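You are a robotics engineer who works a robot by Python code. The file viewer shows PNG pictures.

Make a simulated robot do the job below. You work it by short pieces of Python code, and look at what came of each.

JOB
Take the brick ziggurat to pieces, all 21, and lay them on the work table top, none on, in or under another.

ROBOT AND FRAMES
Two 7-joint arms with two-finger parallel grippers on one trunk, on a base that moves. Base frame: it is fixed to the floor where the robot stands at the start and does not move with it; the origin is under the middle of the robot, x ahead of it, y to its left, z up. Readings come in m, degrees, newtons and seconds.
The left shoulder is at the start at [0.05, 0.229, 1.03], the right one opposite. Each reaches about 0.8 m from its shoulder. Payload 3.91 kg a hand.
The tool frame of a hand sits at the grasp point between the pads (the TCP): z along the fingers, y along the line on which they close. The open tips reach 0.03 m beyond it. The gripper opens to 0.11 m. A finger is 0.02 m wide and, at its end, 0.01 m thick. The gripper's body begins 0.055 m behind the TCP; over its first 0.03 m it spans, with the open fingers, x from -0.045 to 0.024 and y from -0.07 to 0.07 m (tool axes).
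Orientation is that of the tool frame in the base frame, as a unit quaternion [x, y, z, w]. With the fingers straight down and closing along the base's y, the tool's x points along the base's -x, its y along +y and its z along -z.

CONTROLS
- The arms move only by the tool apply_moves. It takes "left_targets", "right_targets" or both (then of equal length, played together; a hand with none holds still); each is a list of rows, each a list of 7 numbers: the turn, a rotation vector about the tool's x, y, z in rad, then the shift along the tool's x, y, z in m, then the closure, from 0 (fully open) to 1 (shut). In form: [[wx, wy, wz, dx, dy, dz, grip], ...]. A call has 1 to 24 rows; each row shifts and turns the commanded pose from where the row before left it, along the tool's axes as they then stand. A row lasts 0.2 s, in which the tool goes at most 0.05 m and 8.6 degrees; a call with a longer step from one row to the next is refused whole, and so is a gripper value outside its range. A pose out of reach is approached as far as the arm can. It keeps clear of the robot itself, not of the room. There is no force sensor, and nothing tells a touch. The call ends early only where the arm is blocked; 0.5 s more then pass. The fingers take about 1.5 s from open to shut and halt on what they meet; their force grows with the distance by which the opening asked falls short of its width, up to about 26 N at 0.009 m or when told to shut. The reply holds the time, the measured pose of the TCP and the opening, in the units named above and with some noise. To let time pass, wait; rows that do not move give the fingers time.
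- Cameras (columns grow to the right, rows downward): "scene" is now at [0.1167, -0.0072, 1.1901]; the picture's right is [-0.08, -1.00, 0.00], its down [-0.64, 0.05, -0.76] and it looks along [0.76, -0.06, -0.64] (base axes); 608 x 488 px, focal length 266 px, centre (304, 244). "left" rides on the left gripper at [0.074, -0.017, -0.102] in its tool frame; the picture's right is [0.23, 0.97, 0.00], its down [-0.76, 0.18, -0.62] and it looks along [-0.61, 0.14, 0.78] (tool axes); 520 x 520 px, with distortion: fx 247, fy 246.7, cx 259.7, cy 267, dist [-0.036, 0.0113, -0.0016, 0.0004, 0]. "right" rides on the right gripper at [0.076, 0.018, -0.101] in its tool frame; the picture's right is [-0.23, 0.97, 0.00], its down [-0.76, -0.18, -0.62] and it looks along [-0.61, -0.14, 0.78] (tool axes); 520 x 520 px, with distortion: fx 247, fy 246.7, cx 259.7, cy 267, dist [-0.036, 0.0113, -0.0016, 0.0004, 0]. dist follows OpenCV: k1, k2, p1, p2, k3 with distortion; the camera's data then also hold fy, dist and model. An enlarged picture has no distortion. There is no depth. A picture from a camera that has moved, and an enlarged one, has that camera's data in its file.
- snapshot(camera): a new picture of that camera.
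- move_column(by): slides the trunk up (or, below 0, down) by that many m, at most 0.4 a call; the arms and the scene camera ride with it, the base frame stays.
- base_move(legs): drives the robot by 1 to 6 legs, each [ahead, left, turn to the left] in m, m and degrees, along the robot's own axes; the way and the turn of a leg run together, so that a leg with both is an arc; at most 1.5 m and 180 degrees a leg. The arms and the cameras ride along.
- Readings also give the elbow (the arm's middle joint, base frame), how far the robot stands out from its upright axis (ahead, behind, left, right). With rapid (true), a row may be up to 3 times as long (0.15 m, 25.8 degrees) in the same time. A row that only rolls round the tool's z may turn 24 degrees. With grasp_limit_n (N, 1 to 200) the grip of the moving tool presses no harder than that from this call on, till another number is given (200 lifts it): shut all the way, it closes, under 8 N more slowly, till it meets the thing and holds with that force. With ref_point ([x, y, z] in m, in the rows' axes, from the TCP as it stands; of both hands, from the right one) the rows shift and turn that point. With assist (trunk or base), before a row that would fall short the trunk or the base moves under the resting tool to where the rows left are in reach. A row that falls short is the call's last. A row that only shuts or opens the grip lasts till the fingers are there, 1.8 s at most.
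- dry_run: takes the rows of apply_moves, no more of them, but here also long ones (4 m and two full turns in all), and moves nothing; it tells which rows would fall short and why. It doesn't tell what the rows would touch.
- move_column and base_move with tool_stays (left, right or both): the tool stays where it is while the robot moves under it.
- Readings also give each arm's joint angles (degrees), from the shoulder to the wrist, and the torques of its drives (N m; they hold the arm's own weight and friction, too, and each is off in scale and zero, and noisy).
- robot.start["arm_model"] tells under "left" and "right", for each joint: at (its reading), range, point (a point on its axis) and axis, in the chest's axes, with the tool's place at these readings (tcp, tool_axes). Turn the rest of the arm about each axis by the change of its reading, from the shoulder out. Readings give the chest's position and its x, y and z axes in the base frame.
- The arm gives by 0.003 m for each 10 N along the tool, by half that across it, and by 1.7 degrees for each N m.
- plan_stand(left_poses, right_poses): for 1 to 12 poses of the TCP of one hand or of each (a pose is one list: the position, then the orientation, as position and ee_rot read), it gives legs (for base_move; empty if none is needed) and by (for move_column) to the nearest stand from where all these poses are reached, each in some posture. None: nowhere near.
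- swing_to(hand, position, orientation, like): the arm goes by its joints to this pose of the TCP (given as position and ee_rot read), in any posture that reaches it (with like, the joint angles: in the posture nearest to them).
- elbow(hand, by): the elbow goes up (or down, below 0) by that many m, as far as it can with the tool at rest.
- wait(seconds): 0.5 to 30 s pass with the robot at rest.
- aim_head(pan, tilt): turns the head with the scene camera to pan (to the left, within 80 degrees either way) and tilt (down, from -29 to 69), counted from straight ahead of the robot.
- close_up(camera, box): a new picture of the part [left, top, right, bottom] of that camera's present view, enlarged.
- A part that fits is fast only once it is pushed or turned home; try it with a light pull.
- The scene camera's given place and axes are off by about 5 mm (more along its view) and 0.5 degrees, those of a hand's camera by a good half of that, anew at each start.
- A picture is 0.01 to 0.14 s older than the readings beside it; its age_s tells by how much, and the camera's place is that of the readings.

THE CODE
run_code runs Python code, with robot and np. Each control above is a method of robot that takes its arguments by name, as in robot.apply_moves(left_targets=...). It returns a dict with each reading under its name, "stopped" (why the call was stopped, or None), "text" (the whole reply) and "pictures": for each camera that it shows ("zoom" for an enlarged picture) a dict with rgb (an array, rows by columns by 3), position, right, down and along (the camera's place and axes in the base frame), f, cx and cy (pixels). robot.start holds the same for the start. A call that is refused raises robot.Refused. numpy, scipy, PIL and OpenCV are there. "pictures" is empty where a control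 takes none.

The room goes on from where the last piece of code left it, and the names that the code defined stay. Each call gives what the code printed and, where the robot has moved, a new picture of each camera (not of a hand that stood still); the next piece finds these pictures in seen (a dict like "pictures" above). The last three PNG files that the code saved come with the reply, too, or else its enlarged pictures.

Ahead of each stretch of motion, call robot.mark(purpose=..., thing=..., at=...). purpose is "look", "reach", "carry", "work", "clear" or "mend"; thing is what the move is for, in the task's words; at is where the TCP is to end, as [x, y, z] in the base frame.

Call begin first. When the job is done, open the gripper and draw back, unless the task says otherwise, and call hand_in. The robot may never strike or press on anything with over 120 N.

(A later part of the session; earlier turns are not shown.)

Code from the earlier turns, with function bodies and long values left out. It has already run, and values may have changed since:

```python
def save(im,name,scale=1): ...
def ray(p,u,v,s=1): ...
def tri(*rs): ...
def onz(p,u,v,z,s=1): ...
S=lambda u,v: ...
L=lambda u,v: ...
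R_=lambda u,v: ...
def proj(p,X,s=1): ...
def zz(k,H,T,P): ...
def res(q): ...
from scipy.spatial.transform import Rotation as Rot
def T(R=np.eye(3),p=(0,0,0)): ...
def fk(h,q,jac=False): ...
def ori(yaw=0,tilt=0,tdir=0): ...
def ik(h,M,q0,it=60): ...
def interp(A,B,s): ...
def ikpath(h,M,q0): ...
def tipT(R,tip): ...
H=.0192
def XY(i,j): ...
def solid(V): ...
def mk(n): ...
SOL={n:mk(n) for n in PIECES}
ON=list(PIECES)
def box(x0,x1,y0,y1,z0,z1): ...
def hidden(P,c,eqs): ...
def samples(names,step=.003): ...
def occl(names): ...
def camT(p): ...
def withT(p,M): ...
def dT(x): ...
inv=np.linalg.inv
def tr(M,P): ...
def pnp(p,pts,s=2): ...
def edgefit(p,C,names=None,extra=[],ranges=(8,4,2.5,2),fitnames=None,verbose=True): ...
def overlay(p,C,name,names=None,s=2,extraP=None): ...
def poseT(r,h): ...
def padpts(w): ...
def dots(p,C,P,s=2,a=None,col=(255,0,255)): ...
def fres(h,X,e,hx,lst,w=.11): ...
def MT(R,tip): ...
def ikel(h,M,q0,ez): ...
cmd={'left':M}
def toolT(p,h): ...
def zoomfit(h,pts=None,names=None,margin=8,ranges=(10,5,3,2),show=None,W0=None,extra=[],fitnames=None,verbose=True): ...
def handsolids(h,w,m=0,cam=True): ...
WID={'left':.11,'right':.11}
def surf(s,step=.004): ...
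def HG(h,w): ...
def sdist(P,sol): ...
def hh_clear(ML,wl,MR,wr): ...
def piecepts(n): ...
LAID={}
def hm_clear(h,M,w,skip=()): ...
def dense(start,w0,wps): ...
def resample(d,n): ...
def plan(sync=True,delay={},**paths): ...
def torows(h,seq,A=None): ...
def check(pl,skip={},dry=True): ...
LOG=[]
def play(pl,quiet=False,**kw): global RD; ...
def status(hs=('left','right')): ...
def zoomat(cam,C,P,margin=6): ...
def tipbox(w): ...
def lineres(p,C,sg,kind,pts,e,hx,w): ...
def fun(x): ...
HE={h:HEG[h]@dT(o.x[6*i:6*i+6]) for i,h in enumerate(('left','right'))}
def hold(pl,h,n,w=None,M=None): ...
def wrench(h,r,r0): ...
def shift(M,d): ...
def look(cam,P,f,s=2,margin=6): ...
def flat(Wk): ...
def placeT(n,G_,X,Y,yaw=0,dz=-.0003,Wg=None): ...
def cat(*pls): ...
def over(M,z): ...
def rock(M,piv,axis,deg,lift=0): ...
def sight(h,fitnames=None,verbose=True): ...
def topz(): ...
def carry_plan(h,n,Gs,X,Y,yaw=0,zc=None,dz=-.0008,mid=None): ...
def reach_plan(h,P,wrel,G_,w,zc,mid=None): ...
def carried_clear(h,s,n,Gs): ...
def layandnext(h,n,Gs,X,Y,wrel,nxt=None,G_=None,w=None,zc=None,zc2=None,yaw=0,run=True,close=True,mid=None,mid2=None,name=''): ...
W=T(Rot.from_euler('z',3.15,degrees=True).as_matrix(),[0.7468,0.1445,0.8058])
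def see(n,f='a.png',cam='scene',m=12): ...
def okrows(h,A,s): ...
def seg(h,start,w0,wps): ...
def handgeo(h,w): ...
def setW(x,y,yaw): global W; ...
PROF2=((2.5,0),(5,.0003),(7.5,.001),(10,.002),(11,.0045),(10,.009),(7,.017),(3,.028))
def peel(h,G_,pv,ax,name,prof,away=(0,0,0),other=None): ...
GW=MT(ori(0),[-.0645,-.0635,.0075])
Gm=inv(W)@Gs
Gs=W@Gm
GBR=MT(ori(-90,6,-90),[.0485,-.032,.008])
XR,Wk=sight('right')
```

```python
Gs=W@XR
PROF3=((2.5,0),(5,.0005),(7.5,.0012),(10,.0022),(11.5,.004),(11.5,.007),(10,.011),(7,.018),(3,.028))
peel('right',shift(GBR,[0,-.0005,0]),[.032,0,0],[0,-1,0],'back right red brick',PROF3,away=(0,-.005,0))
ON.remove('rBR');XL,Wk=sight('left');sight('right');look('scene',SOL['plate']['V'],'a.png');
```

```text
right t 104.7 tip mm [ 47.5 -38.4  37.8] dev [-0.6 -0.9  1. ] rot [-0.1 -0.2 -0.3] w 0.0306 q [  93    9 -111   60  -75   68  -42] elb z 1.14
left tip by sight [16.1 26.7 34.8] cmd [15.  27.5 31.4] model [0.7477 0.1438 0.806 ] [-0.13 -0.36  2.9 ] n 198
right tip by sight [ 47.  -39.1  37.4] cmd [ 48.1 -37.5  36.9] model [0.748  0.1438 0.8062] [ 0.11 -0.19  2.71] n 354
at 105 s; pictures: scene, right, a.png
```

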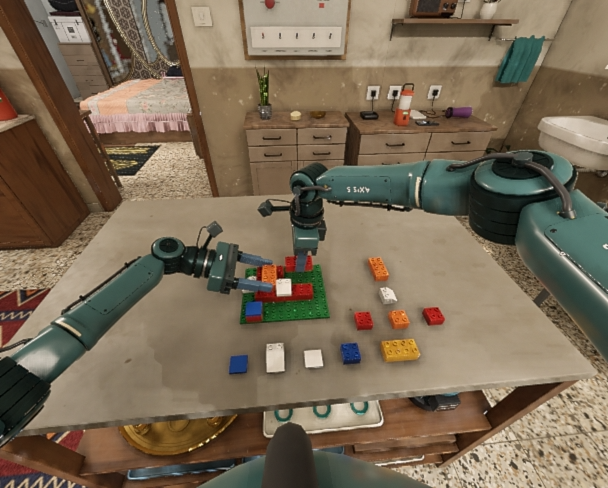

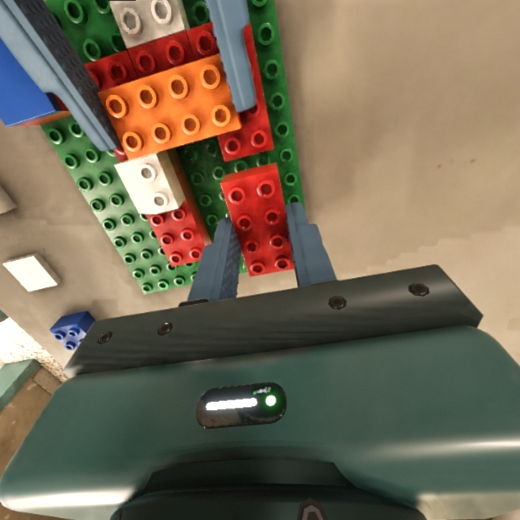

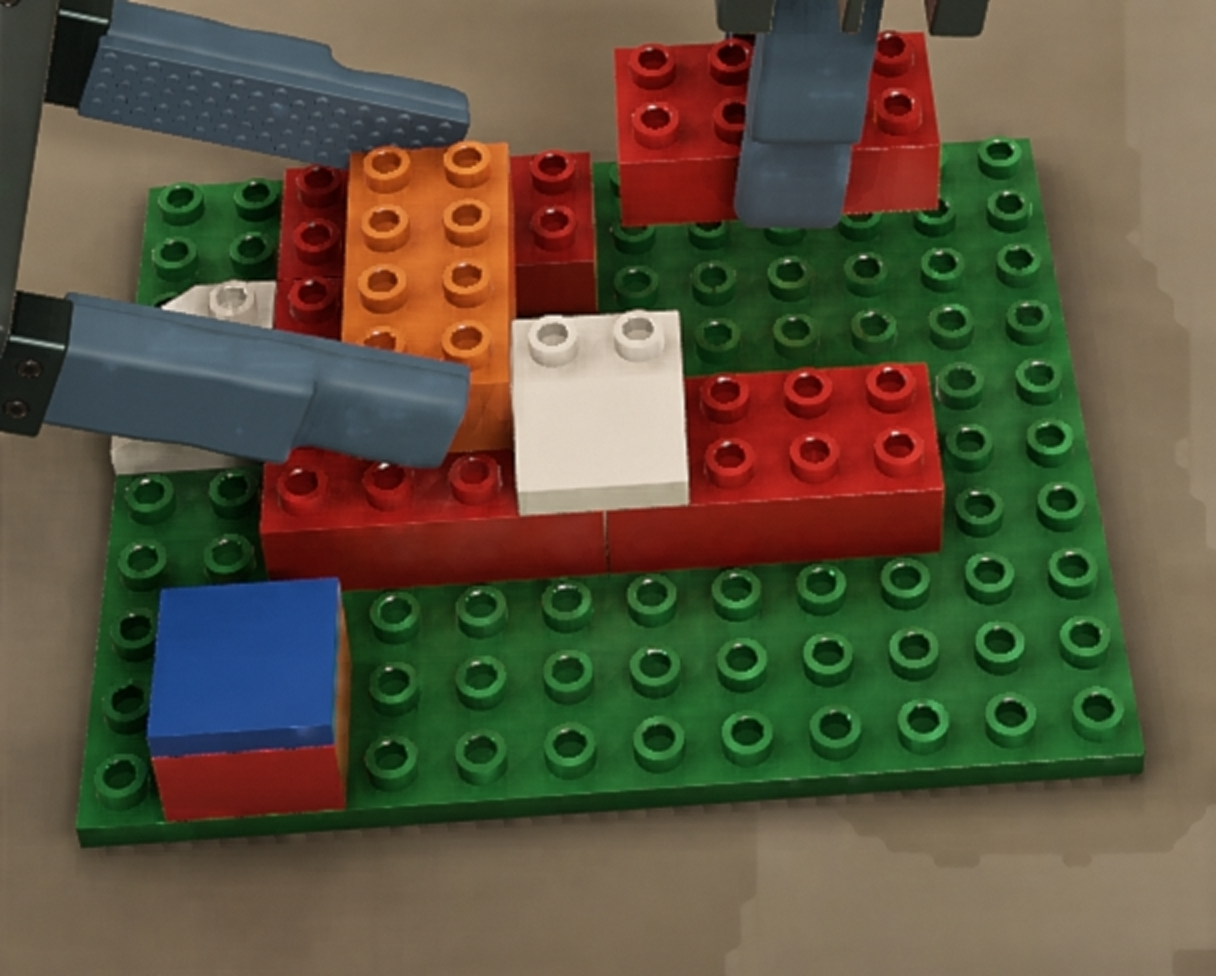

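```python
Gm=inv(W)@Gs;setW(.7477,.1435,2.87);Gs=W@Gm
HOLD3=MT(ori(-90,63,-90),[-.016,-.030,.0150])
print(hm_clear('right',HOLD3,.046),ikel('right',HOLD3,[50,25,-60,65,-115,65,-90],.97))
cands={'sU':(MT(ori(0),[-.015,0,H+.0075]),.046),'rFL':(MT(ori(90,12,90),[-.016,.032,.009]),.046),'rBL':(MT(ori(90,12,90),[.048,.032,.009]),.046),'rML':(MT(ori(0),[.016,.048,.008]),.046),'now':(cmd['left'],.063)}
for k,(M,w) in cands.items(): print(k,round(hh_clear(M,w,HOLD3,.031),4),round(hh_clear(shift(M,[0,0,.035]),w,HOLD3,.031),4))
layandnext('right','rBR',Gs,.065,-.165,.046,'front right red brick (to hold the model down)',HOLD3,.048,name='back right red brick',zc=.045,zc2=.05,run=False,close=False)
```

```text
(np.float64(0.001761718152597458), 'plate') (array([ 51.9514,  33.3956, -66.492 ,  74.8685, -58.2418,  53.6109, -78.9136]), np.float64(3.3306690738754696e-13), array([ 0.5052, -0.2603,  0.97  ]))
sU 0.0045 0.0164
rFL 0.0399 0.0414
rBL 0.0399 0.0414
rML 0.0278 0.0352
now 0.0367 0.0549
rows 7 hand-hand (np.float64(0.0517), 0)
right clear 0.0057 table row 6
carried clear (np.float64(0.0176), 'rBL', 0)
rows 13 hand-hand (np.float64(0.0367), 12)
right clear 0.0018 plate row 12
every row is in reach
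at 105 s; pictures: scene
```

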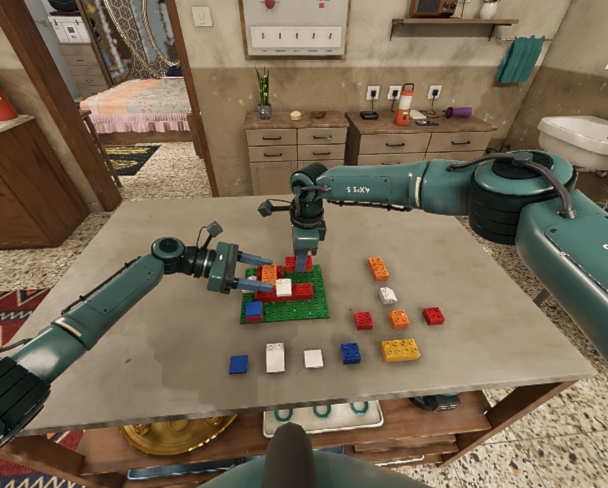

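```python
layandnext('right','rBR',Gs,.065,-.165,.046,'front right red brick (to hold the model down)',HOLD3,.048,name='back right red brick',zc=.045,zc2=.05,close=False)
XR,Wk=sight('right');XL,_=sight('left')
```

```text
rows 7 hand-hand (np.float64(0.0517), 0)
right clear 0.0057 table row 6
carried clear (np.float64(0.0176), 'rBL', 0)
rows 13 hand-hand (np.float64(0.0367), 12)
right clear 0.0018 plate row 12
every row is in reach
right t 106.5 tip mm [  64.9 -166.8    0.6] dev [ 0.6 -2.1  0.3] rot [-0.3  0.1 -0.2] w 0.0454 q [  89   21 -112   56  -73   69  -58] elb z 1.12
right t 109.5 tip mm [-15.5 -30.2  17.1] dev [ 0.5 -0.2  2.1] rot [-0.2  0.2 -0.1] w 0.0476 q [ 63  36 -85  75 -42  46 -86] elb z 1.01
right tip by sight [-15.8 -31.8  15.7] cmd [-16. -30.  15.] model [0.7479 0.1452 0.8073] [ 0.07 -0.02  3.04] n 446
left tip by sight [16.1 26.6 34.6] cmd [14.5 27.  31.4] model [0.7475 0.144  0.8061] [-0.11 -0.38  2.93] n 197
at 110 s; pictures: scene, right, 375_zoom.png, 377_zoom.png
```

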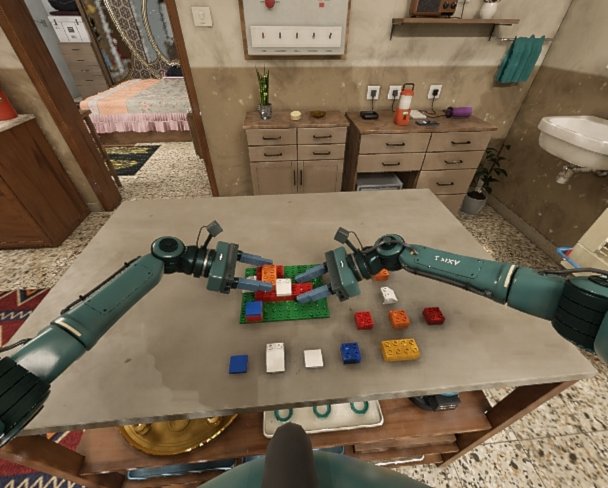

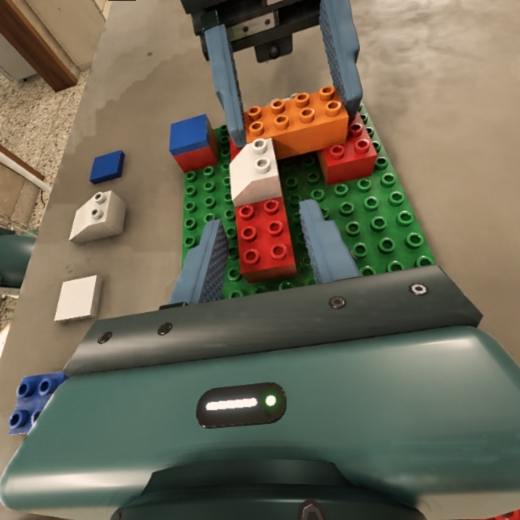

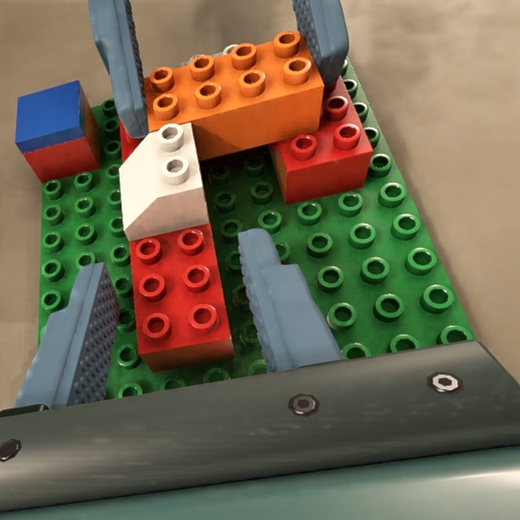

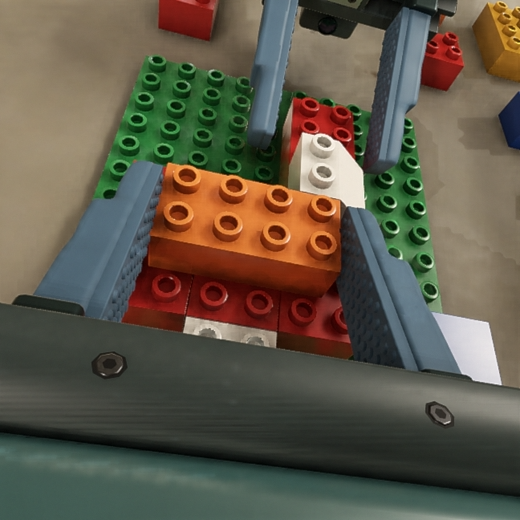

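```python
Gs=W@XL;GL=shift(cmd['left'],[.0008,0,.003])
robot.mark(purpose="reach",thing='front right red brick (to hold the model down)',at=HOLD3[:3,3].tolist())
play({'right':[(shift(HOLD3,[0,0,-.0005]),.04),(shift(HOLD3,[0,0,-.0005]),0)]},quiet=True)
HOLD3p=shift(HOLD3,[0,0,-.0038])
play({'right':[(shift(HOLD3,[0,0,-.002]),0),(HOLD3p,0)],'left':[(interp(cmd['left'],GL,.5),0),(GL,0)]},quiet=True)
peel('left',GL,[.048,0,H],[0,1,0],'left orange brick',((2,.0003),(4,.0008),(6,.0015),(8,.0025),(9,.0045),(9,.008),(7,.014),(3,.024)),away=(0,.008,0))
ON.remove('oL');XR,Wk=sight('right');sight('left');look('scene',SOL['plate']['V'],'a.png');
```

```text
left t 113.3 tip mm [16.1 34.1 62.1] dev [-0.   0.8  2. ] rot [-0.5  0.1  0. ] w 0.0625 q [ 50  28 -50  66 117 -68 104] elb z 0.96
right tip by sight [-15.9 -31.3  15. ] cmd [-16.  -30.   11.2] model [0.7484 0.1449 0.8062] [ 0.15 -0.16  3.  ] n 450
left tip by sight [15.  35.4 60.1] cmd [16.2 33.4 60.1] model [0.7492 0.1423 0.8077] [ 0.07 -0.26  3.04] n 129
at 113 s; pictures: scene, right, left, a.png
```

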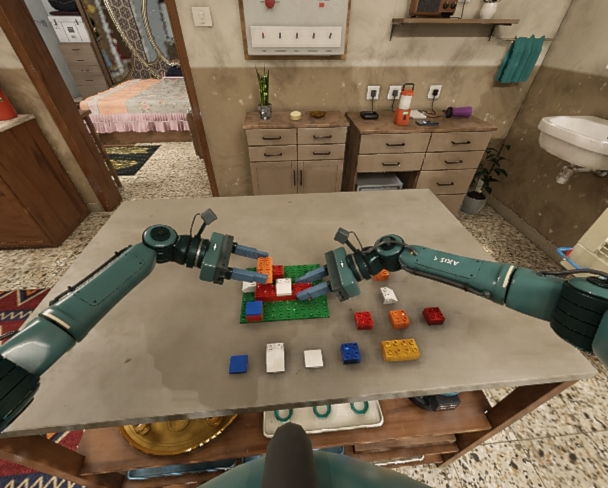

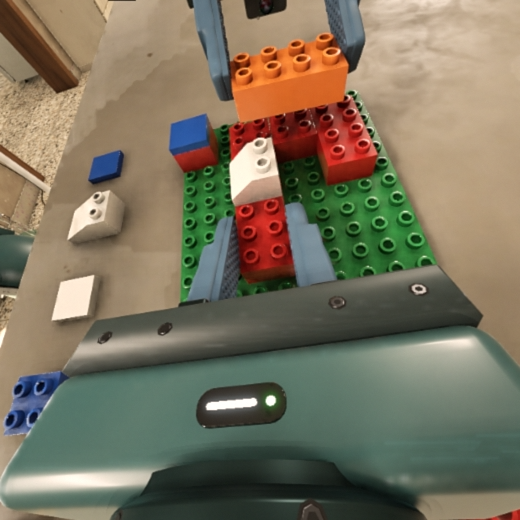

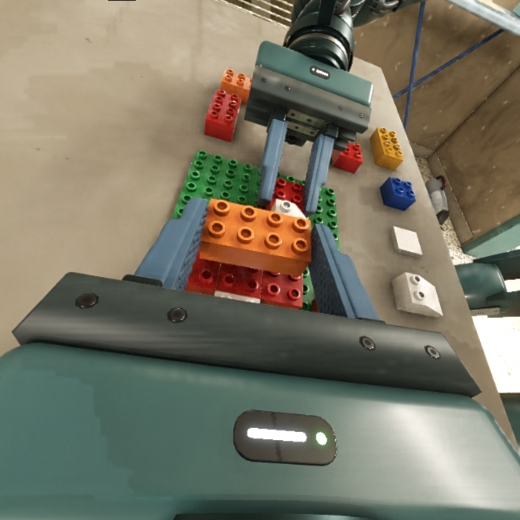

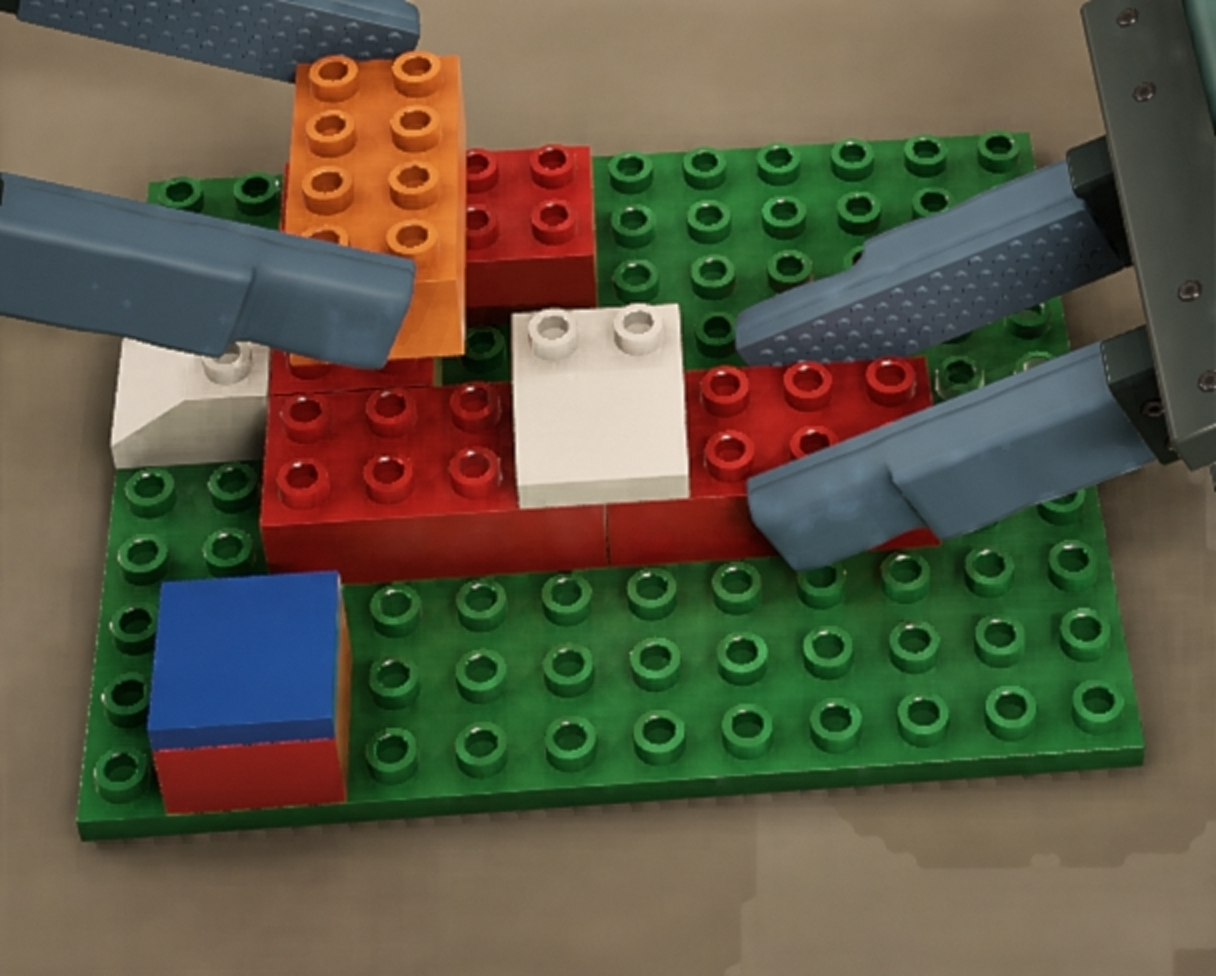

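```python
def inhand(h,n,Gm,show=None):
    C=Gm@HE[h];z=zoomat(h,C,SOL[n]['V'],12)
    ex=[np.c_[s['eq'][:,:3]@Gm[:3,:3].T,s['eq'][:,3]-(s['eq'][:,:3]@Gm[:3,:3].T)@Gm[:3,3]] for s in handsolids(h,WID[h]+.002,.0008,cam=False)]
    C=edgefit(z,C,[n],extra=ex,ranges=(10,6,3,2));X=C@inv(HE[h])
    print('in hand: tip',(tr(X,[0,0,.03])*1000).round(1),'was',(tr(Gm,[0,0,.03])*1000).round(1),'rot',np.degrees(Rot.from_matrix(X[:3,:3]@Gm[:3,:3].T).as_rotvec()).round(1))
    if show: overlay(z,C,show,[n])
    return X
Gm=inv(W)@Gs;Gm2=inhand('left','oL',Gm,'a.png')
setW(.7484,.1440,3.0);Gs=W@Gm
GSL=MT(ori(90,8,90),[.016,.079,.009])
layandnext('left','oL',Gs,.045,.235,.078,'left white slope',GSL,.048,name='left orange brick',zc=.065,zc2=.05,run=False)
```

```text
edges 57 of 57 med 0.12
in hand: tip [16. 27. 35.] was [16.1 26.6 34.6] rot [ 0.5 -0.7  0.3]
rows 9 hand-hand (np.float64(0.0643), 0)
left clear 0.0052 table row 8
carried clear (np.float64(0.0206), 'sU', 0)
rows 13 hand-hand (np.float64(0.0697), 12)
left clear 0.0028 plate row 12
every row is in reach
at 113 s; pictures: scene, a.png
```

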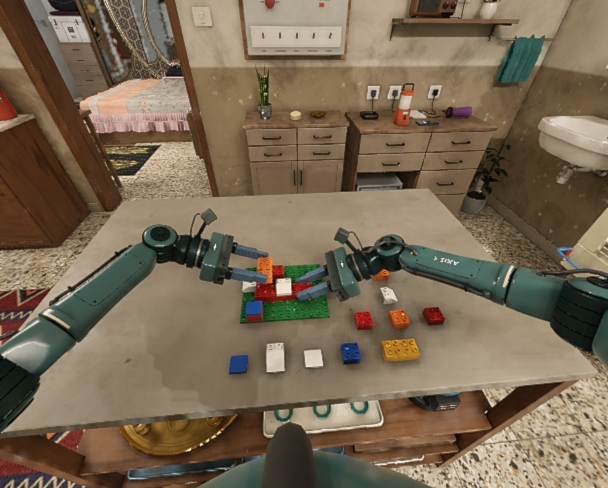

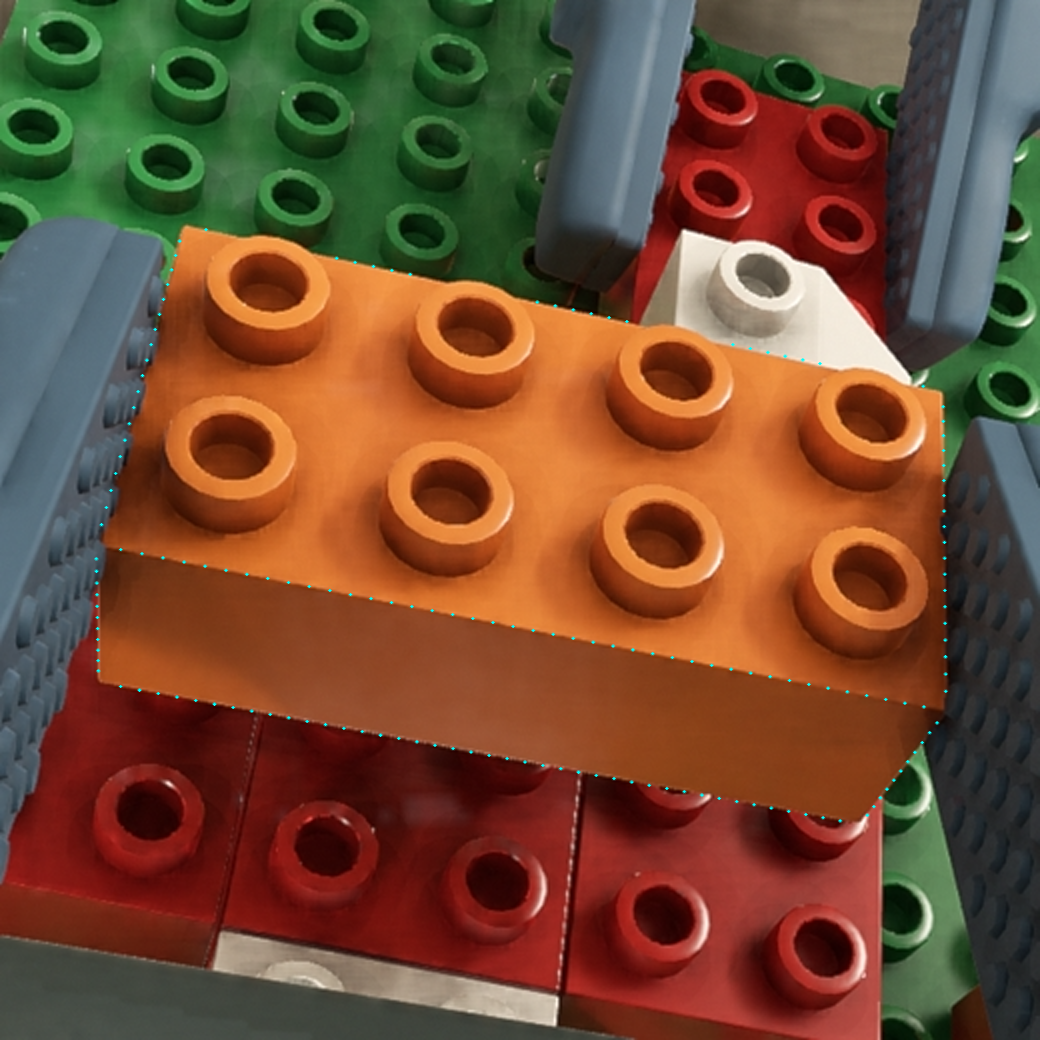

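```python
layandnext('left','oL',Gs,.045,.235,.078,'left white slope',GSL,.048,name='left orange brick',zc=.065,zc2=.05)
XL,Wk=sight('left');XR,_=sight('right')
```

```text
rows 9 hand-hand (np.float64(0.0643), 0)
left clear 0.0052 table row 8
carried clear (np.float64(0.0206), 'sU', 0)
rows 13 hand-hand (np.float64(0.0697), 12)
left clear 0.0028 plate row 12
every row is in reach
left t 115.1 tip mm [ 41.5 232.   11.8] dev [0.9 1.2 3.5] rot [-0.6 -0.1 -0. ] w 0.0625 q [  64   22  -46    4  118 -100   63] elb z 1.01
left t 118.9 tip mm [13.9 80.5 14. ] dev [-2.1  1.5  5. ] rot [-0.5 -0.2  0. ] w 0.0306 q [ 71  22 -77  72  77 -84 137] elb z 1.04
left tip by sight [16.  81.1 12.1] cmd [16. 79.  9.] model [0.7468 0.1431 0.808 ] [-0.28 -0.41  3.26] n 486
right tip by sight [-15.9 -31.3  14.9] cmd [-16.8 -30.4  11.2] model [0.7475 0.1448 0.8062] [ 0.15 -0.16  3.24] n 430
at 119 s; pictures: scene, left, 401_zoom.png, 403_zoom.png
```

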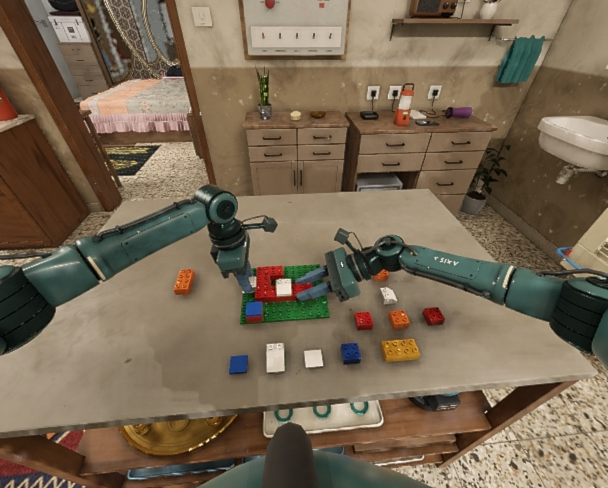

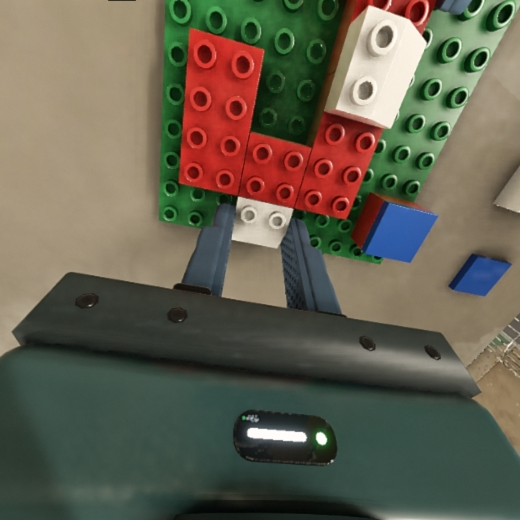

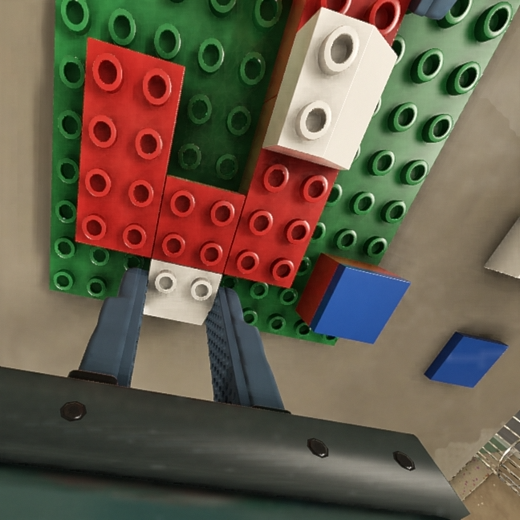

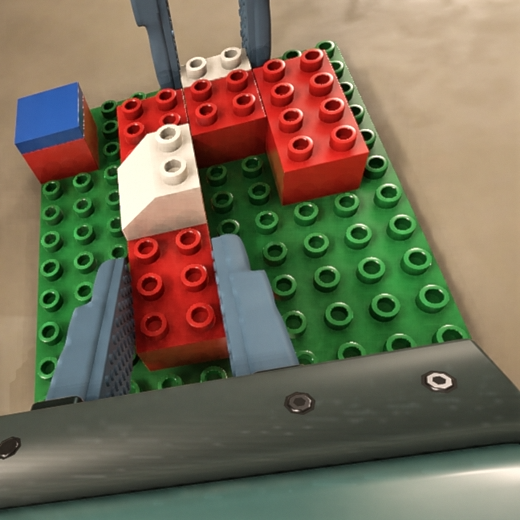

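```python
print(LOG[-2]['text'][-700:])
z,C=look('scene',tr(inv(W)@LAID['oL'],SOL['oL']['V']),'a.png',margin=25)
save(dots(z,C,tr(inv(W)@LAID['oL'],surf(SOL['oL'],.004))),'a.png')
look('right',SOL['sL']['V'],'b.png',margin=25);
```

```text
4 at its end (1 is at the shoulder); short by 0.005 m and 0.0 degrees)
right_position: [0.7354, 0.0854, 0.8346]
right_ee_rot: [0.588, 0.617, 0.361, -0.379]
right_width: 0.0309
right_joint angles: [62.3, 35.6, -84.2, 74.6, -41.5, 46.7, -86.7]
right_joint torques: [8.63, 1.62, 5.66, 1.16, -0.05, -0.43, -0.22]
right_elbow: [0.5187, -0.2678, 1.0131]
left joints allow a turn about the tool's z of: [240.0, -110.0]
trunk travel left (down, up): [-0.35, 0.153]
robot x, y, heading: [0.2203, 0.1125, 3.0]
stands out: [0.628, 0.295, 0.491, 0.459]
chest position: [0.2177, 0.1079, 1.131]
chest axes: [[0.9985, 0.0544, 0.0004], [-0.0544, 0.9985, 0.0003], [-0.0004, -0.0004, 1.0]]
head pan, tilt: [-4.7, 40.1]
at 119 s; pictures: a.png, b.png
```

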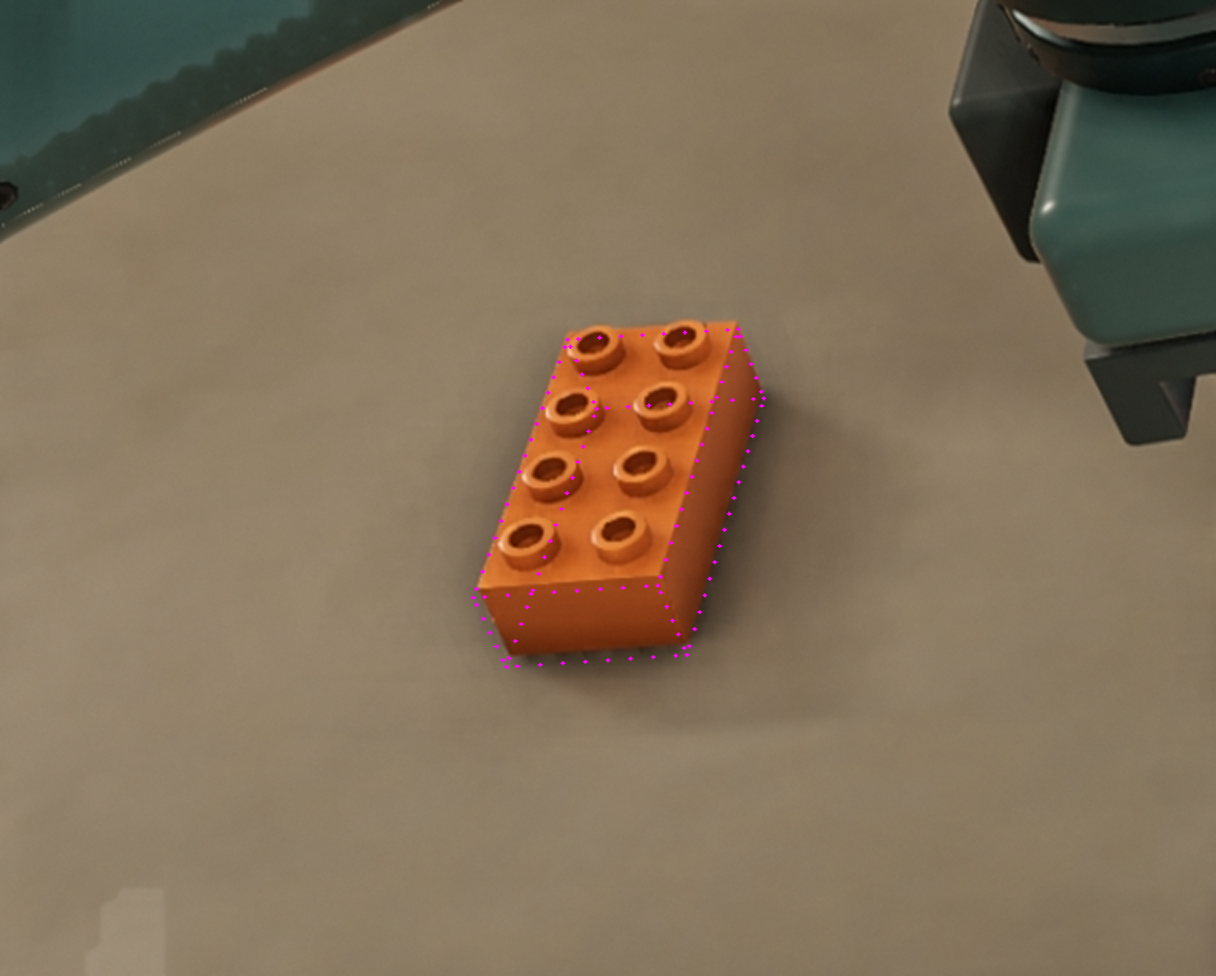

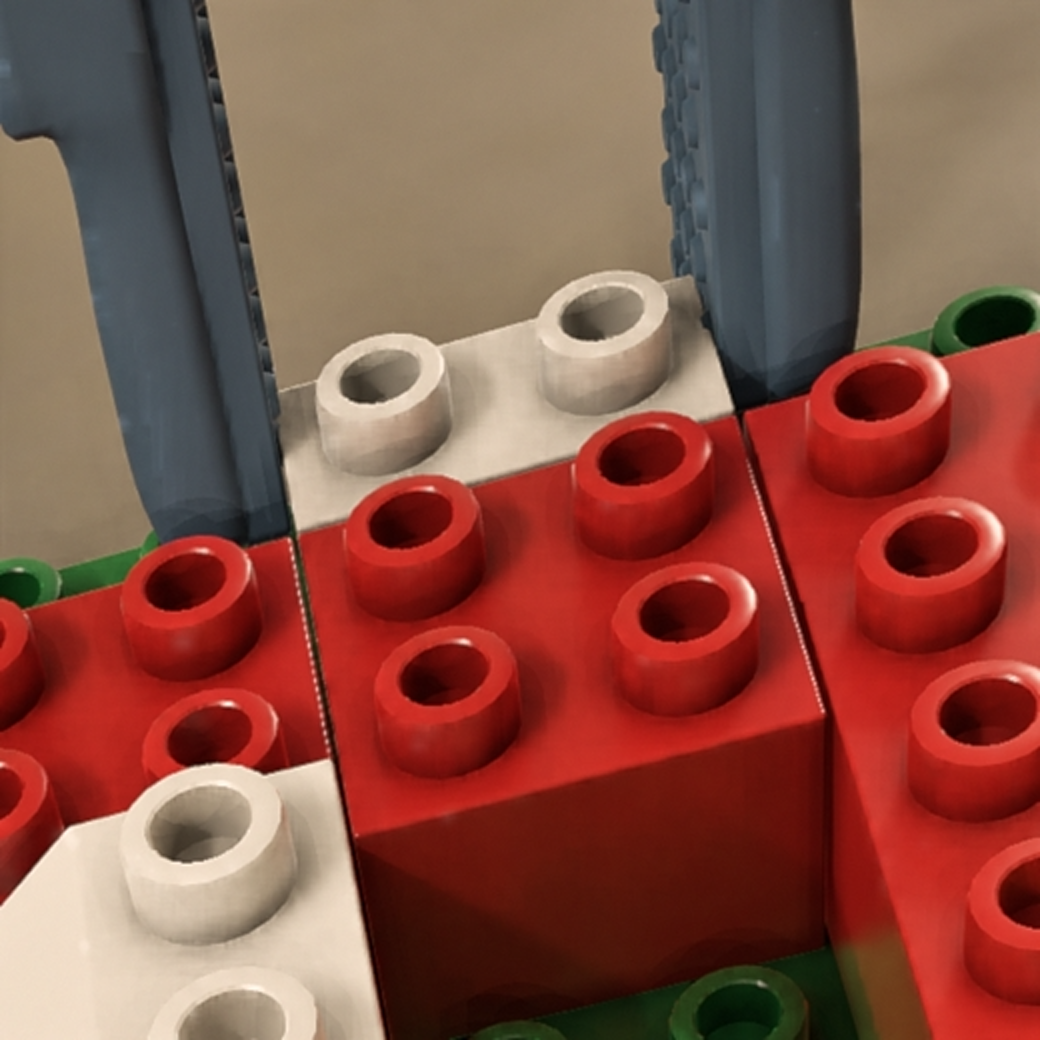

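```python
_play=play
def play(pl,quiet=False,**kw):
    _play(pl,quiet,**kw)
    if 'short by' in RD['text']: print(RD['text']);raise RuntimeError('fell short')
setW(.7475,.1441,3.22)
cmd['left']=shift(cmd['left'],[-.0012,.0015,.0032]);Gs=W@XL
peel('left',cmd['left'].copy(),[.032,0,0],[0,1,0],'left white slope',PROF2,away=(0,.006,0))
ON.remove('sL');XR,Wk=sight('right');sight('left');look('scene',SOL['plate']['V'],'a.png');
```

```text
left t 121.0 tip mm [16.9 84.8 42.9] dev [ 0.2 -1.5  1.9] rot [-0.6 -0.2 -0.1] w 0.0306 q [ 74  22 -74  70  81 -90 136] elb z 1.05
right tip by sight [-15.9 -31.4  14.6] cmd [-16.  -30.5  11.2] model [0.7484 0.1447 0.8055] [-0.   -0.09  2.95] n 483
left tip by sight [15.3 86.2 42.9] cmd [16.7 86.3 41. ] model [0.7489 0.1426 0.8062] [-0.34 -0.28  2.91] n 439
at 121 s; pictures: scene, left, a.png
```

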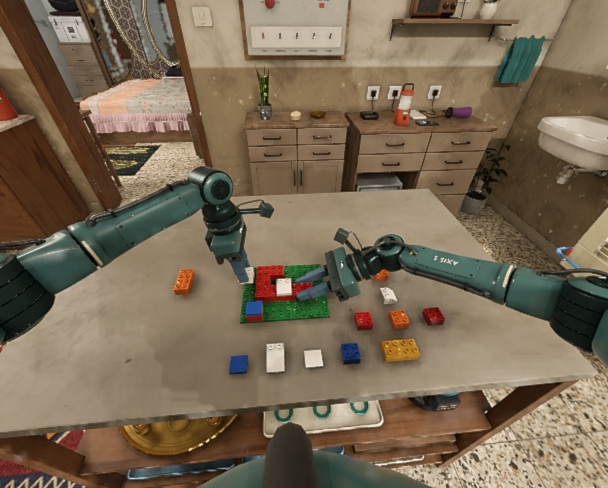

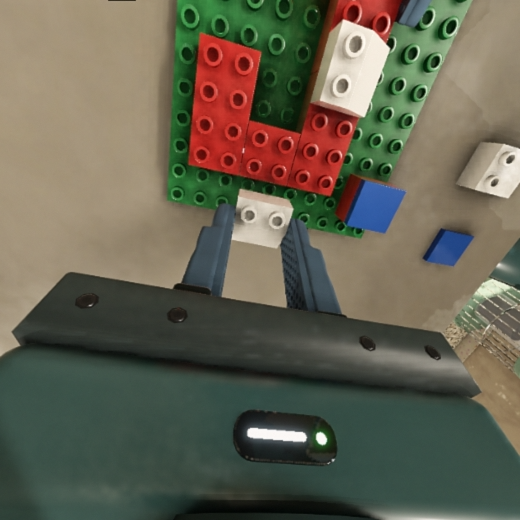

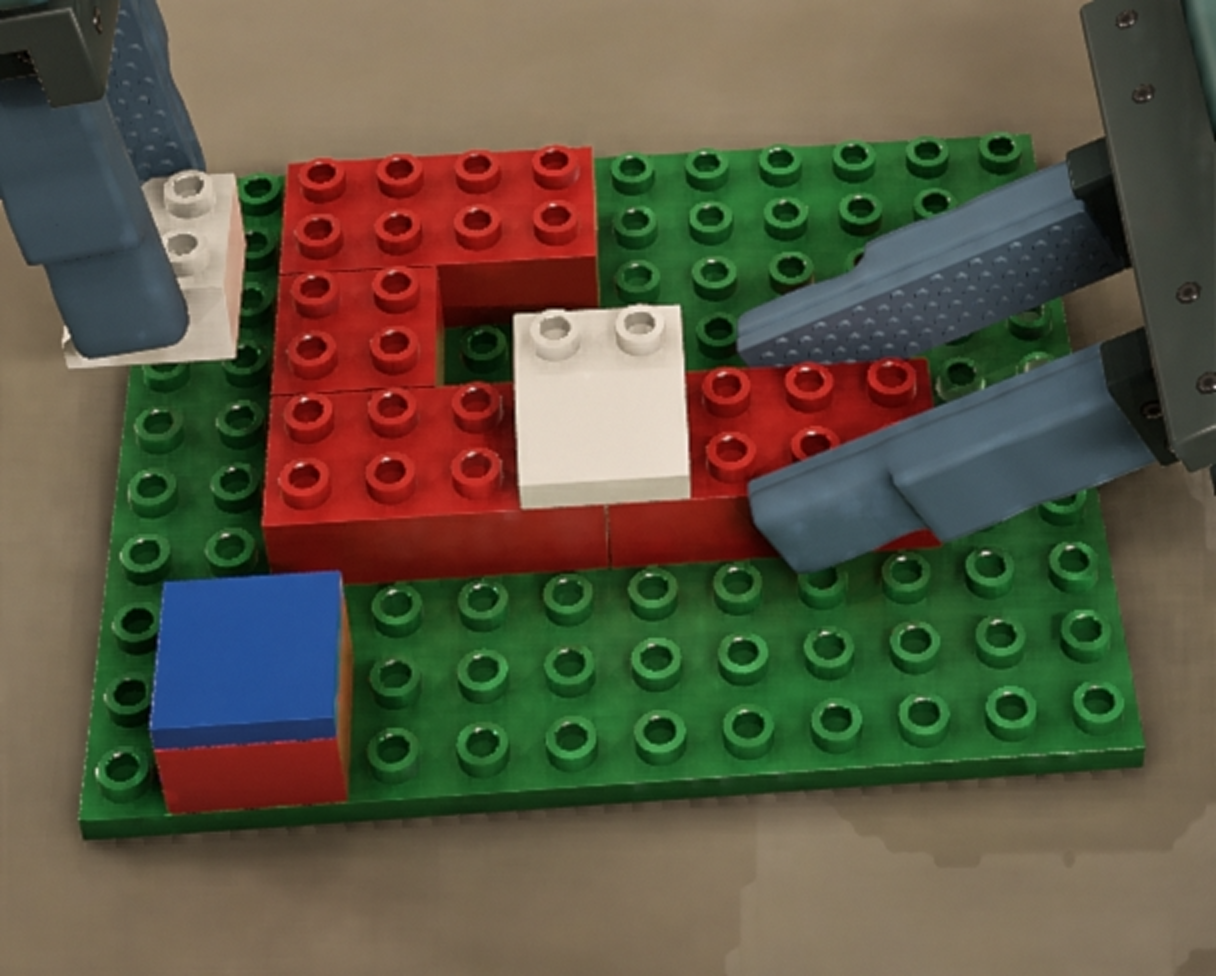

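```python
Gm=inv(W)@Gs;setW(.7485,.1437,2.95);Gs=W@Gm
tp=tr(inv(W)@cmd['left'],[0,0,.03]);cmd['left']=shift(rock(cmd['left'],tp,[1,0,0],-.45),[-.0004,-.0005,.0015])
GML=MT(ori(0),[.016,.048,.008])
layandnext('left','sL',Gs,-.04,.24,.046,'small left red brick',GML,.046,name='left white slope',zc2=.06)
XL,Wk=sight('left');XR,_=sight('right')
```

```text
rows 8 hand-hand (np.float64(0.0842), 0)
left clear 0.0098 table row 7
carried clear (np.float64(0.0191), 'rFL', 0)
rows 18 hand-hand (np.float64(0.0299), 14)
left clear 0.0035 plate row 17
every row is in reach
left t 123.1 tip mm [-45.6 240.    5.7] dev [-0.8 -2.   0.7] rot [ 0.1 -0.  -0.3] w 0.0457 q [ 65  50 -73  92  81 -83 129] elb z 1.05
left t 127.8 tip mm [15.7 46.6  8.6] dev [-0.3 -1.4  0.6] rot [-0.  -0.1  0.1] w 0.0304 q [ 75  12 -83  65  76 -87  52] elb z 1.05
left tip by sight [16.1 48.2  7.3] cmd [16. 48.  8.] model [0.7479 0.1421 0.8073] [-0.21  0.2   2.75] n 334
right tip by sight [-15.9 -31.4  14.7] cmd [-16.9 -30.1  11.2] model [0.7493 0.1435 0.8069] [ 0.1  -0.09  2.87] n 437
at 128 s; pictures: scene, left, 427_zoom.png, 429_zoom.png
```

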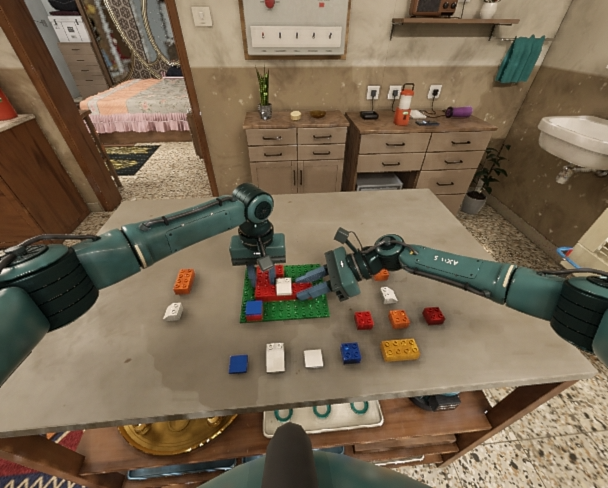

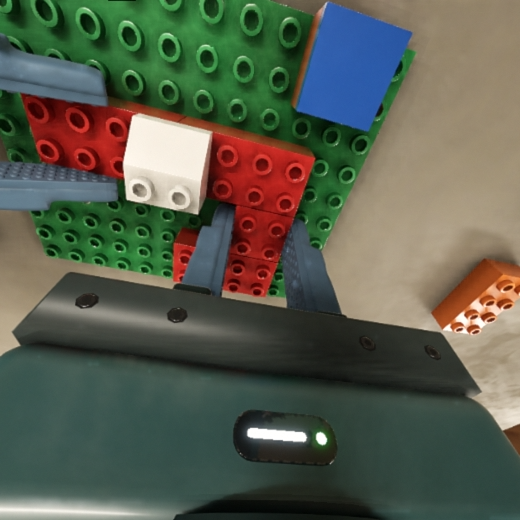

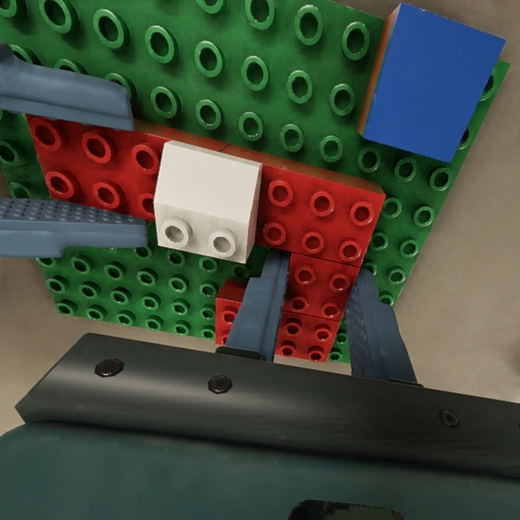

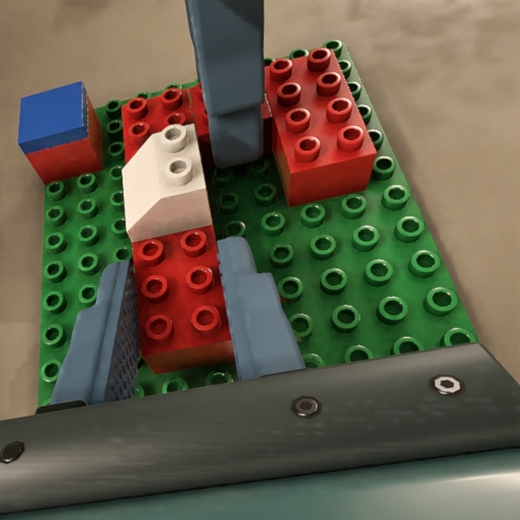

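```python
Gs=W@XL
peel('left',GML,[0,.064,0],[-1,0,0],'small left red brick',PROF2)
ON.remove('rML');XR,Wk=sight('right');sight('left');look('right',SOL['rML']['V']+[0,0,.015],'a.png',margin=40);
```

```text
left t 129.8 tip mm [17.6 46.6 38.5] dev [ 1.6 -1.8  1.7] rot [ 0.3 -0.3 -0.5] w 0.0304 q [ 77  15 -82  68  78 -88  52] elb z 1.07
right tip by sight [-15.9 -31.5  14.6] cmd [-16.9 -30.1  11.2] model [0.7509 0.1441 0.8059] [-0.03 -0.06  2.74] n 425
left tip by sight [15.6 47.5 36.3] cmd [16.  48.4 36.8] model [0.7499 0.1432 0.8078] [0.27 0.19 2.36] n 376
at 130 s; pictures: scene, left, a.png
```

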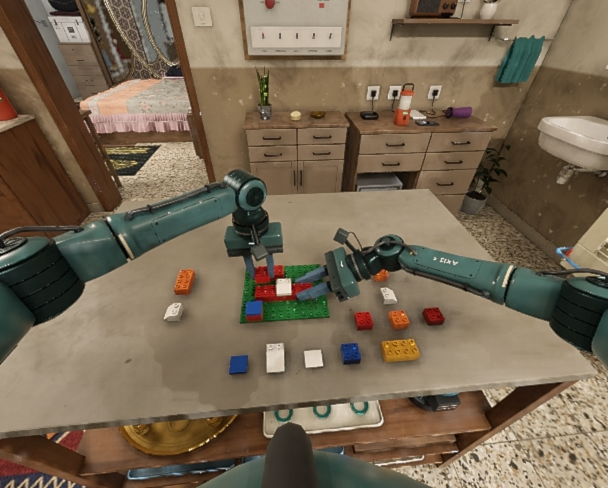

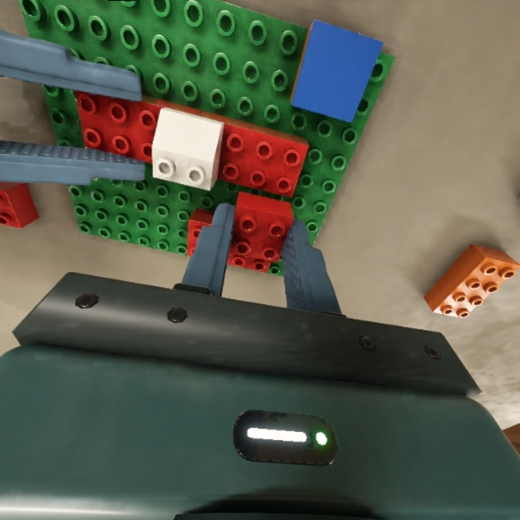

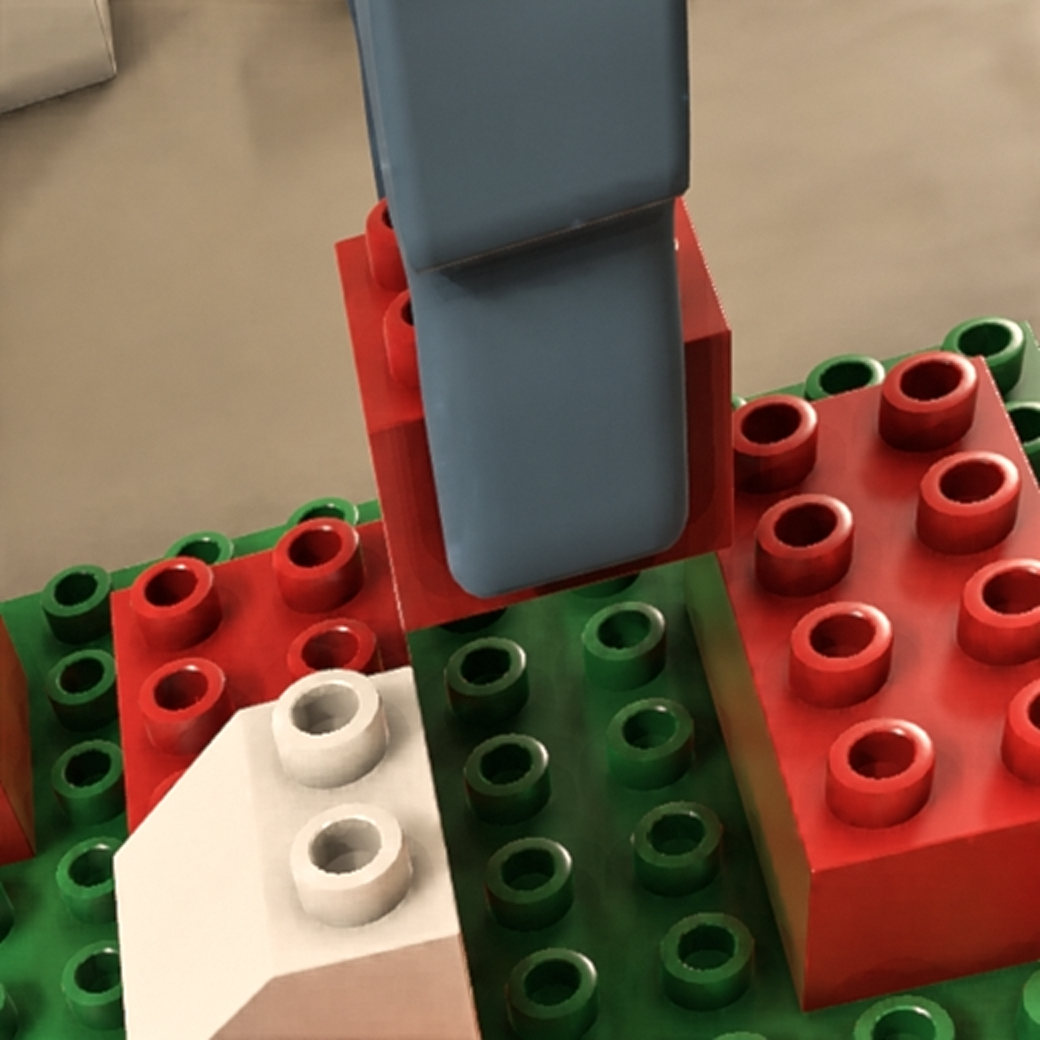

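```python
Gm=inv(W)@Gs;setW(.7498,.1434,2.68);Gs=W@Gm
GU=MT(ori(0),[-.0155,.001,H+.008])
layandnext('left','rML',Gs,-.105,.24,.046,'upper white slope',GU,.044,name='small left red brick',zc=.048,zc2=.068)
XL,Wk=sight('left');XR,_=sight('right')
```

```text
rows 9 hand-hand (np.float64(0.051), 0)
left clear 0.0064 table row 8
carried clear (np.float64(0.0146), 'rBL', 0)
rows 11 hand-hand (np.float64(0.003), 10)
left clear 0.0035 rFL row 10
every row is in reach
left t 132.4 tip mm [-111.1  238.7   -1.1] dev [ 1.1 -1.7 -1.2] rot [ 0.1 -0.1  0. ] w 0.0458 q [ 68  55 -82 109  74 -84  54] elb z 1.06
left t 135.6 tip mm [-15.6  -0.9  27.9] dev [-0.1 -1.9  0.7] rot [ 0.3 -0.1 -0. ] w 0.0305 q [ 77   8 -84  70  76 -89  60] elb z 1.06
left tip by sight [-14.5  -0.3  27.2] cmd [-15.5   1.   27.2] model [0.7487 0.1425 0.8065] [-0.57  0.2   2.54] n 418
right tip by sight [-16.  -31.6  14.7] cmd [-18.  -29.9  11.2] model [0.7496 0.1432 0.8057] [0.22 0.06 2.83] n 312
at 136 s; pictures: scene, left, 447_zoom.png, 449_zoom.png
```

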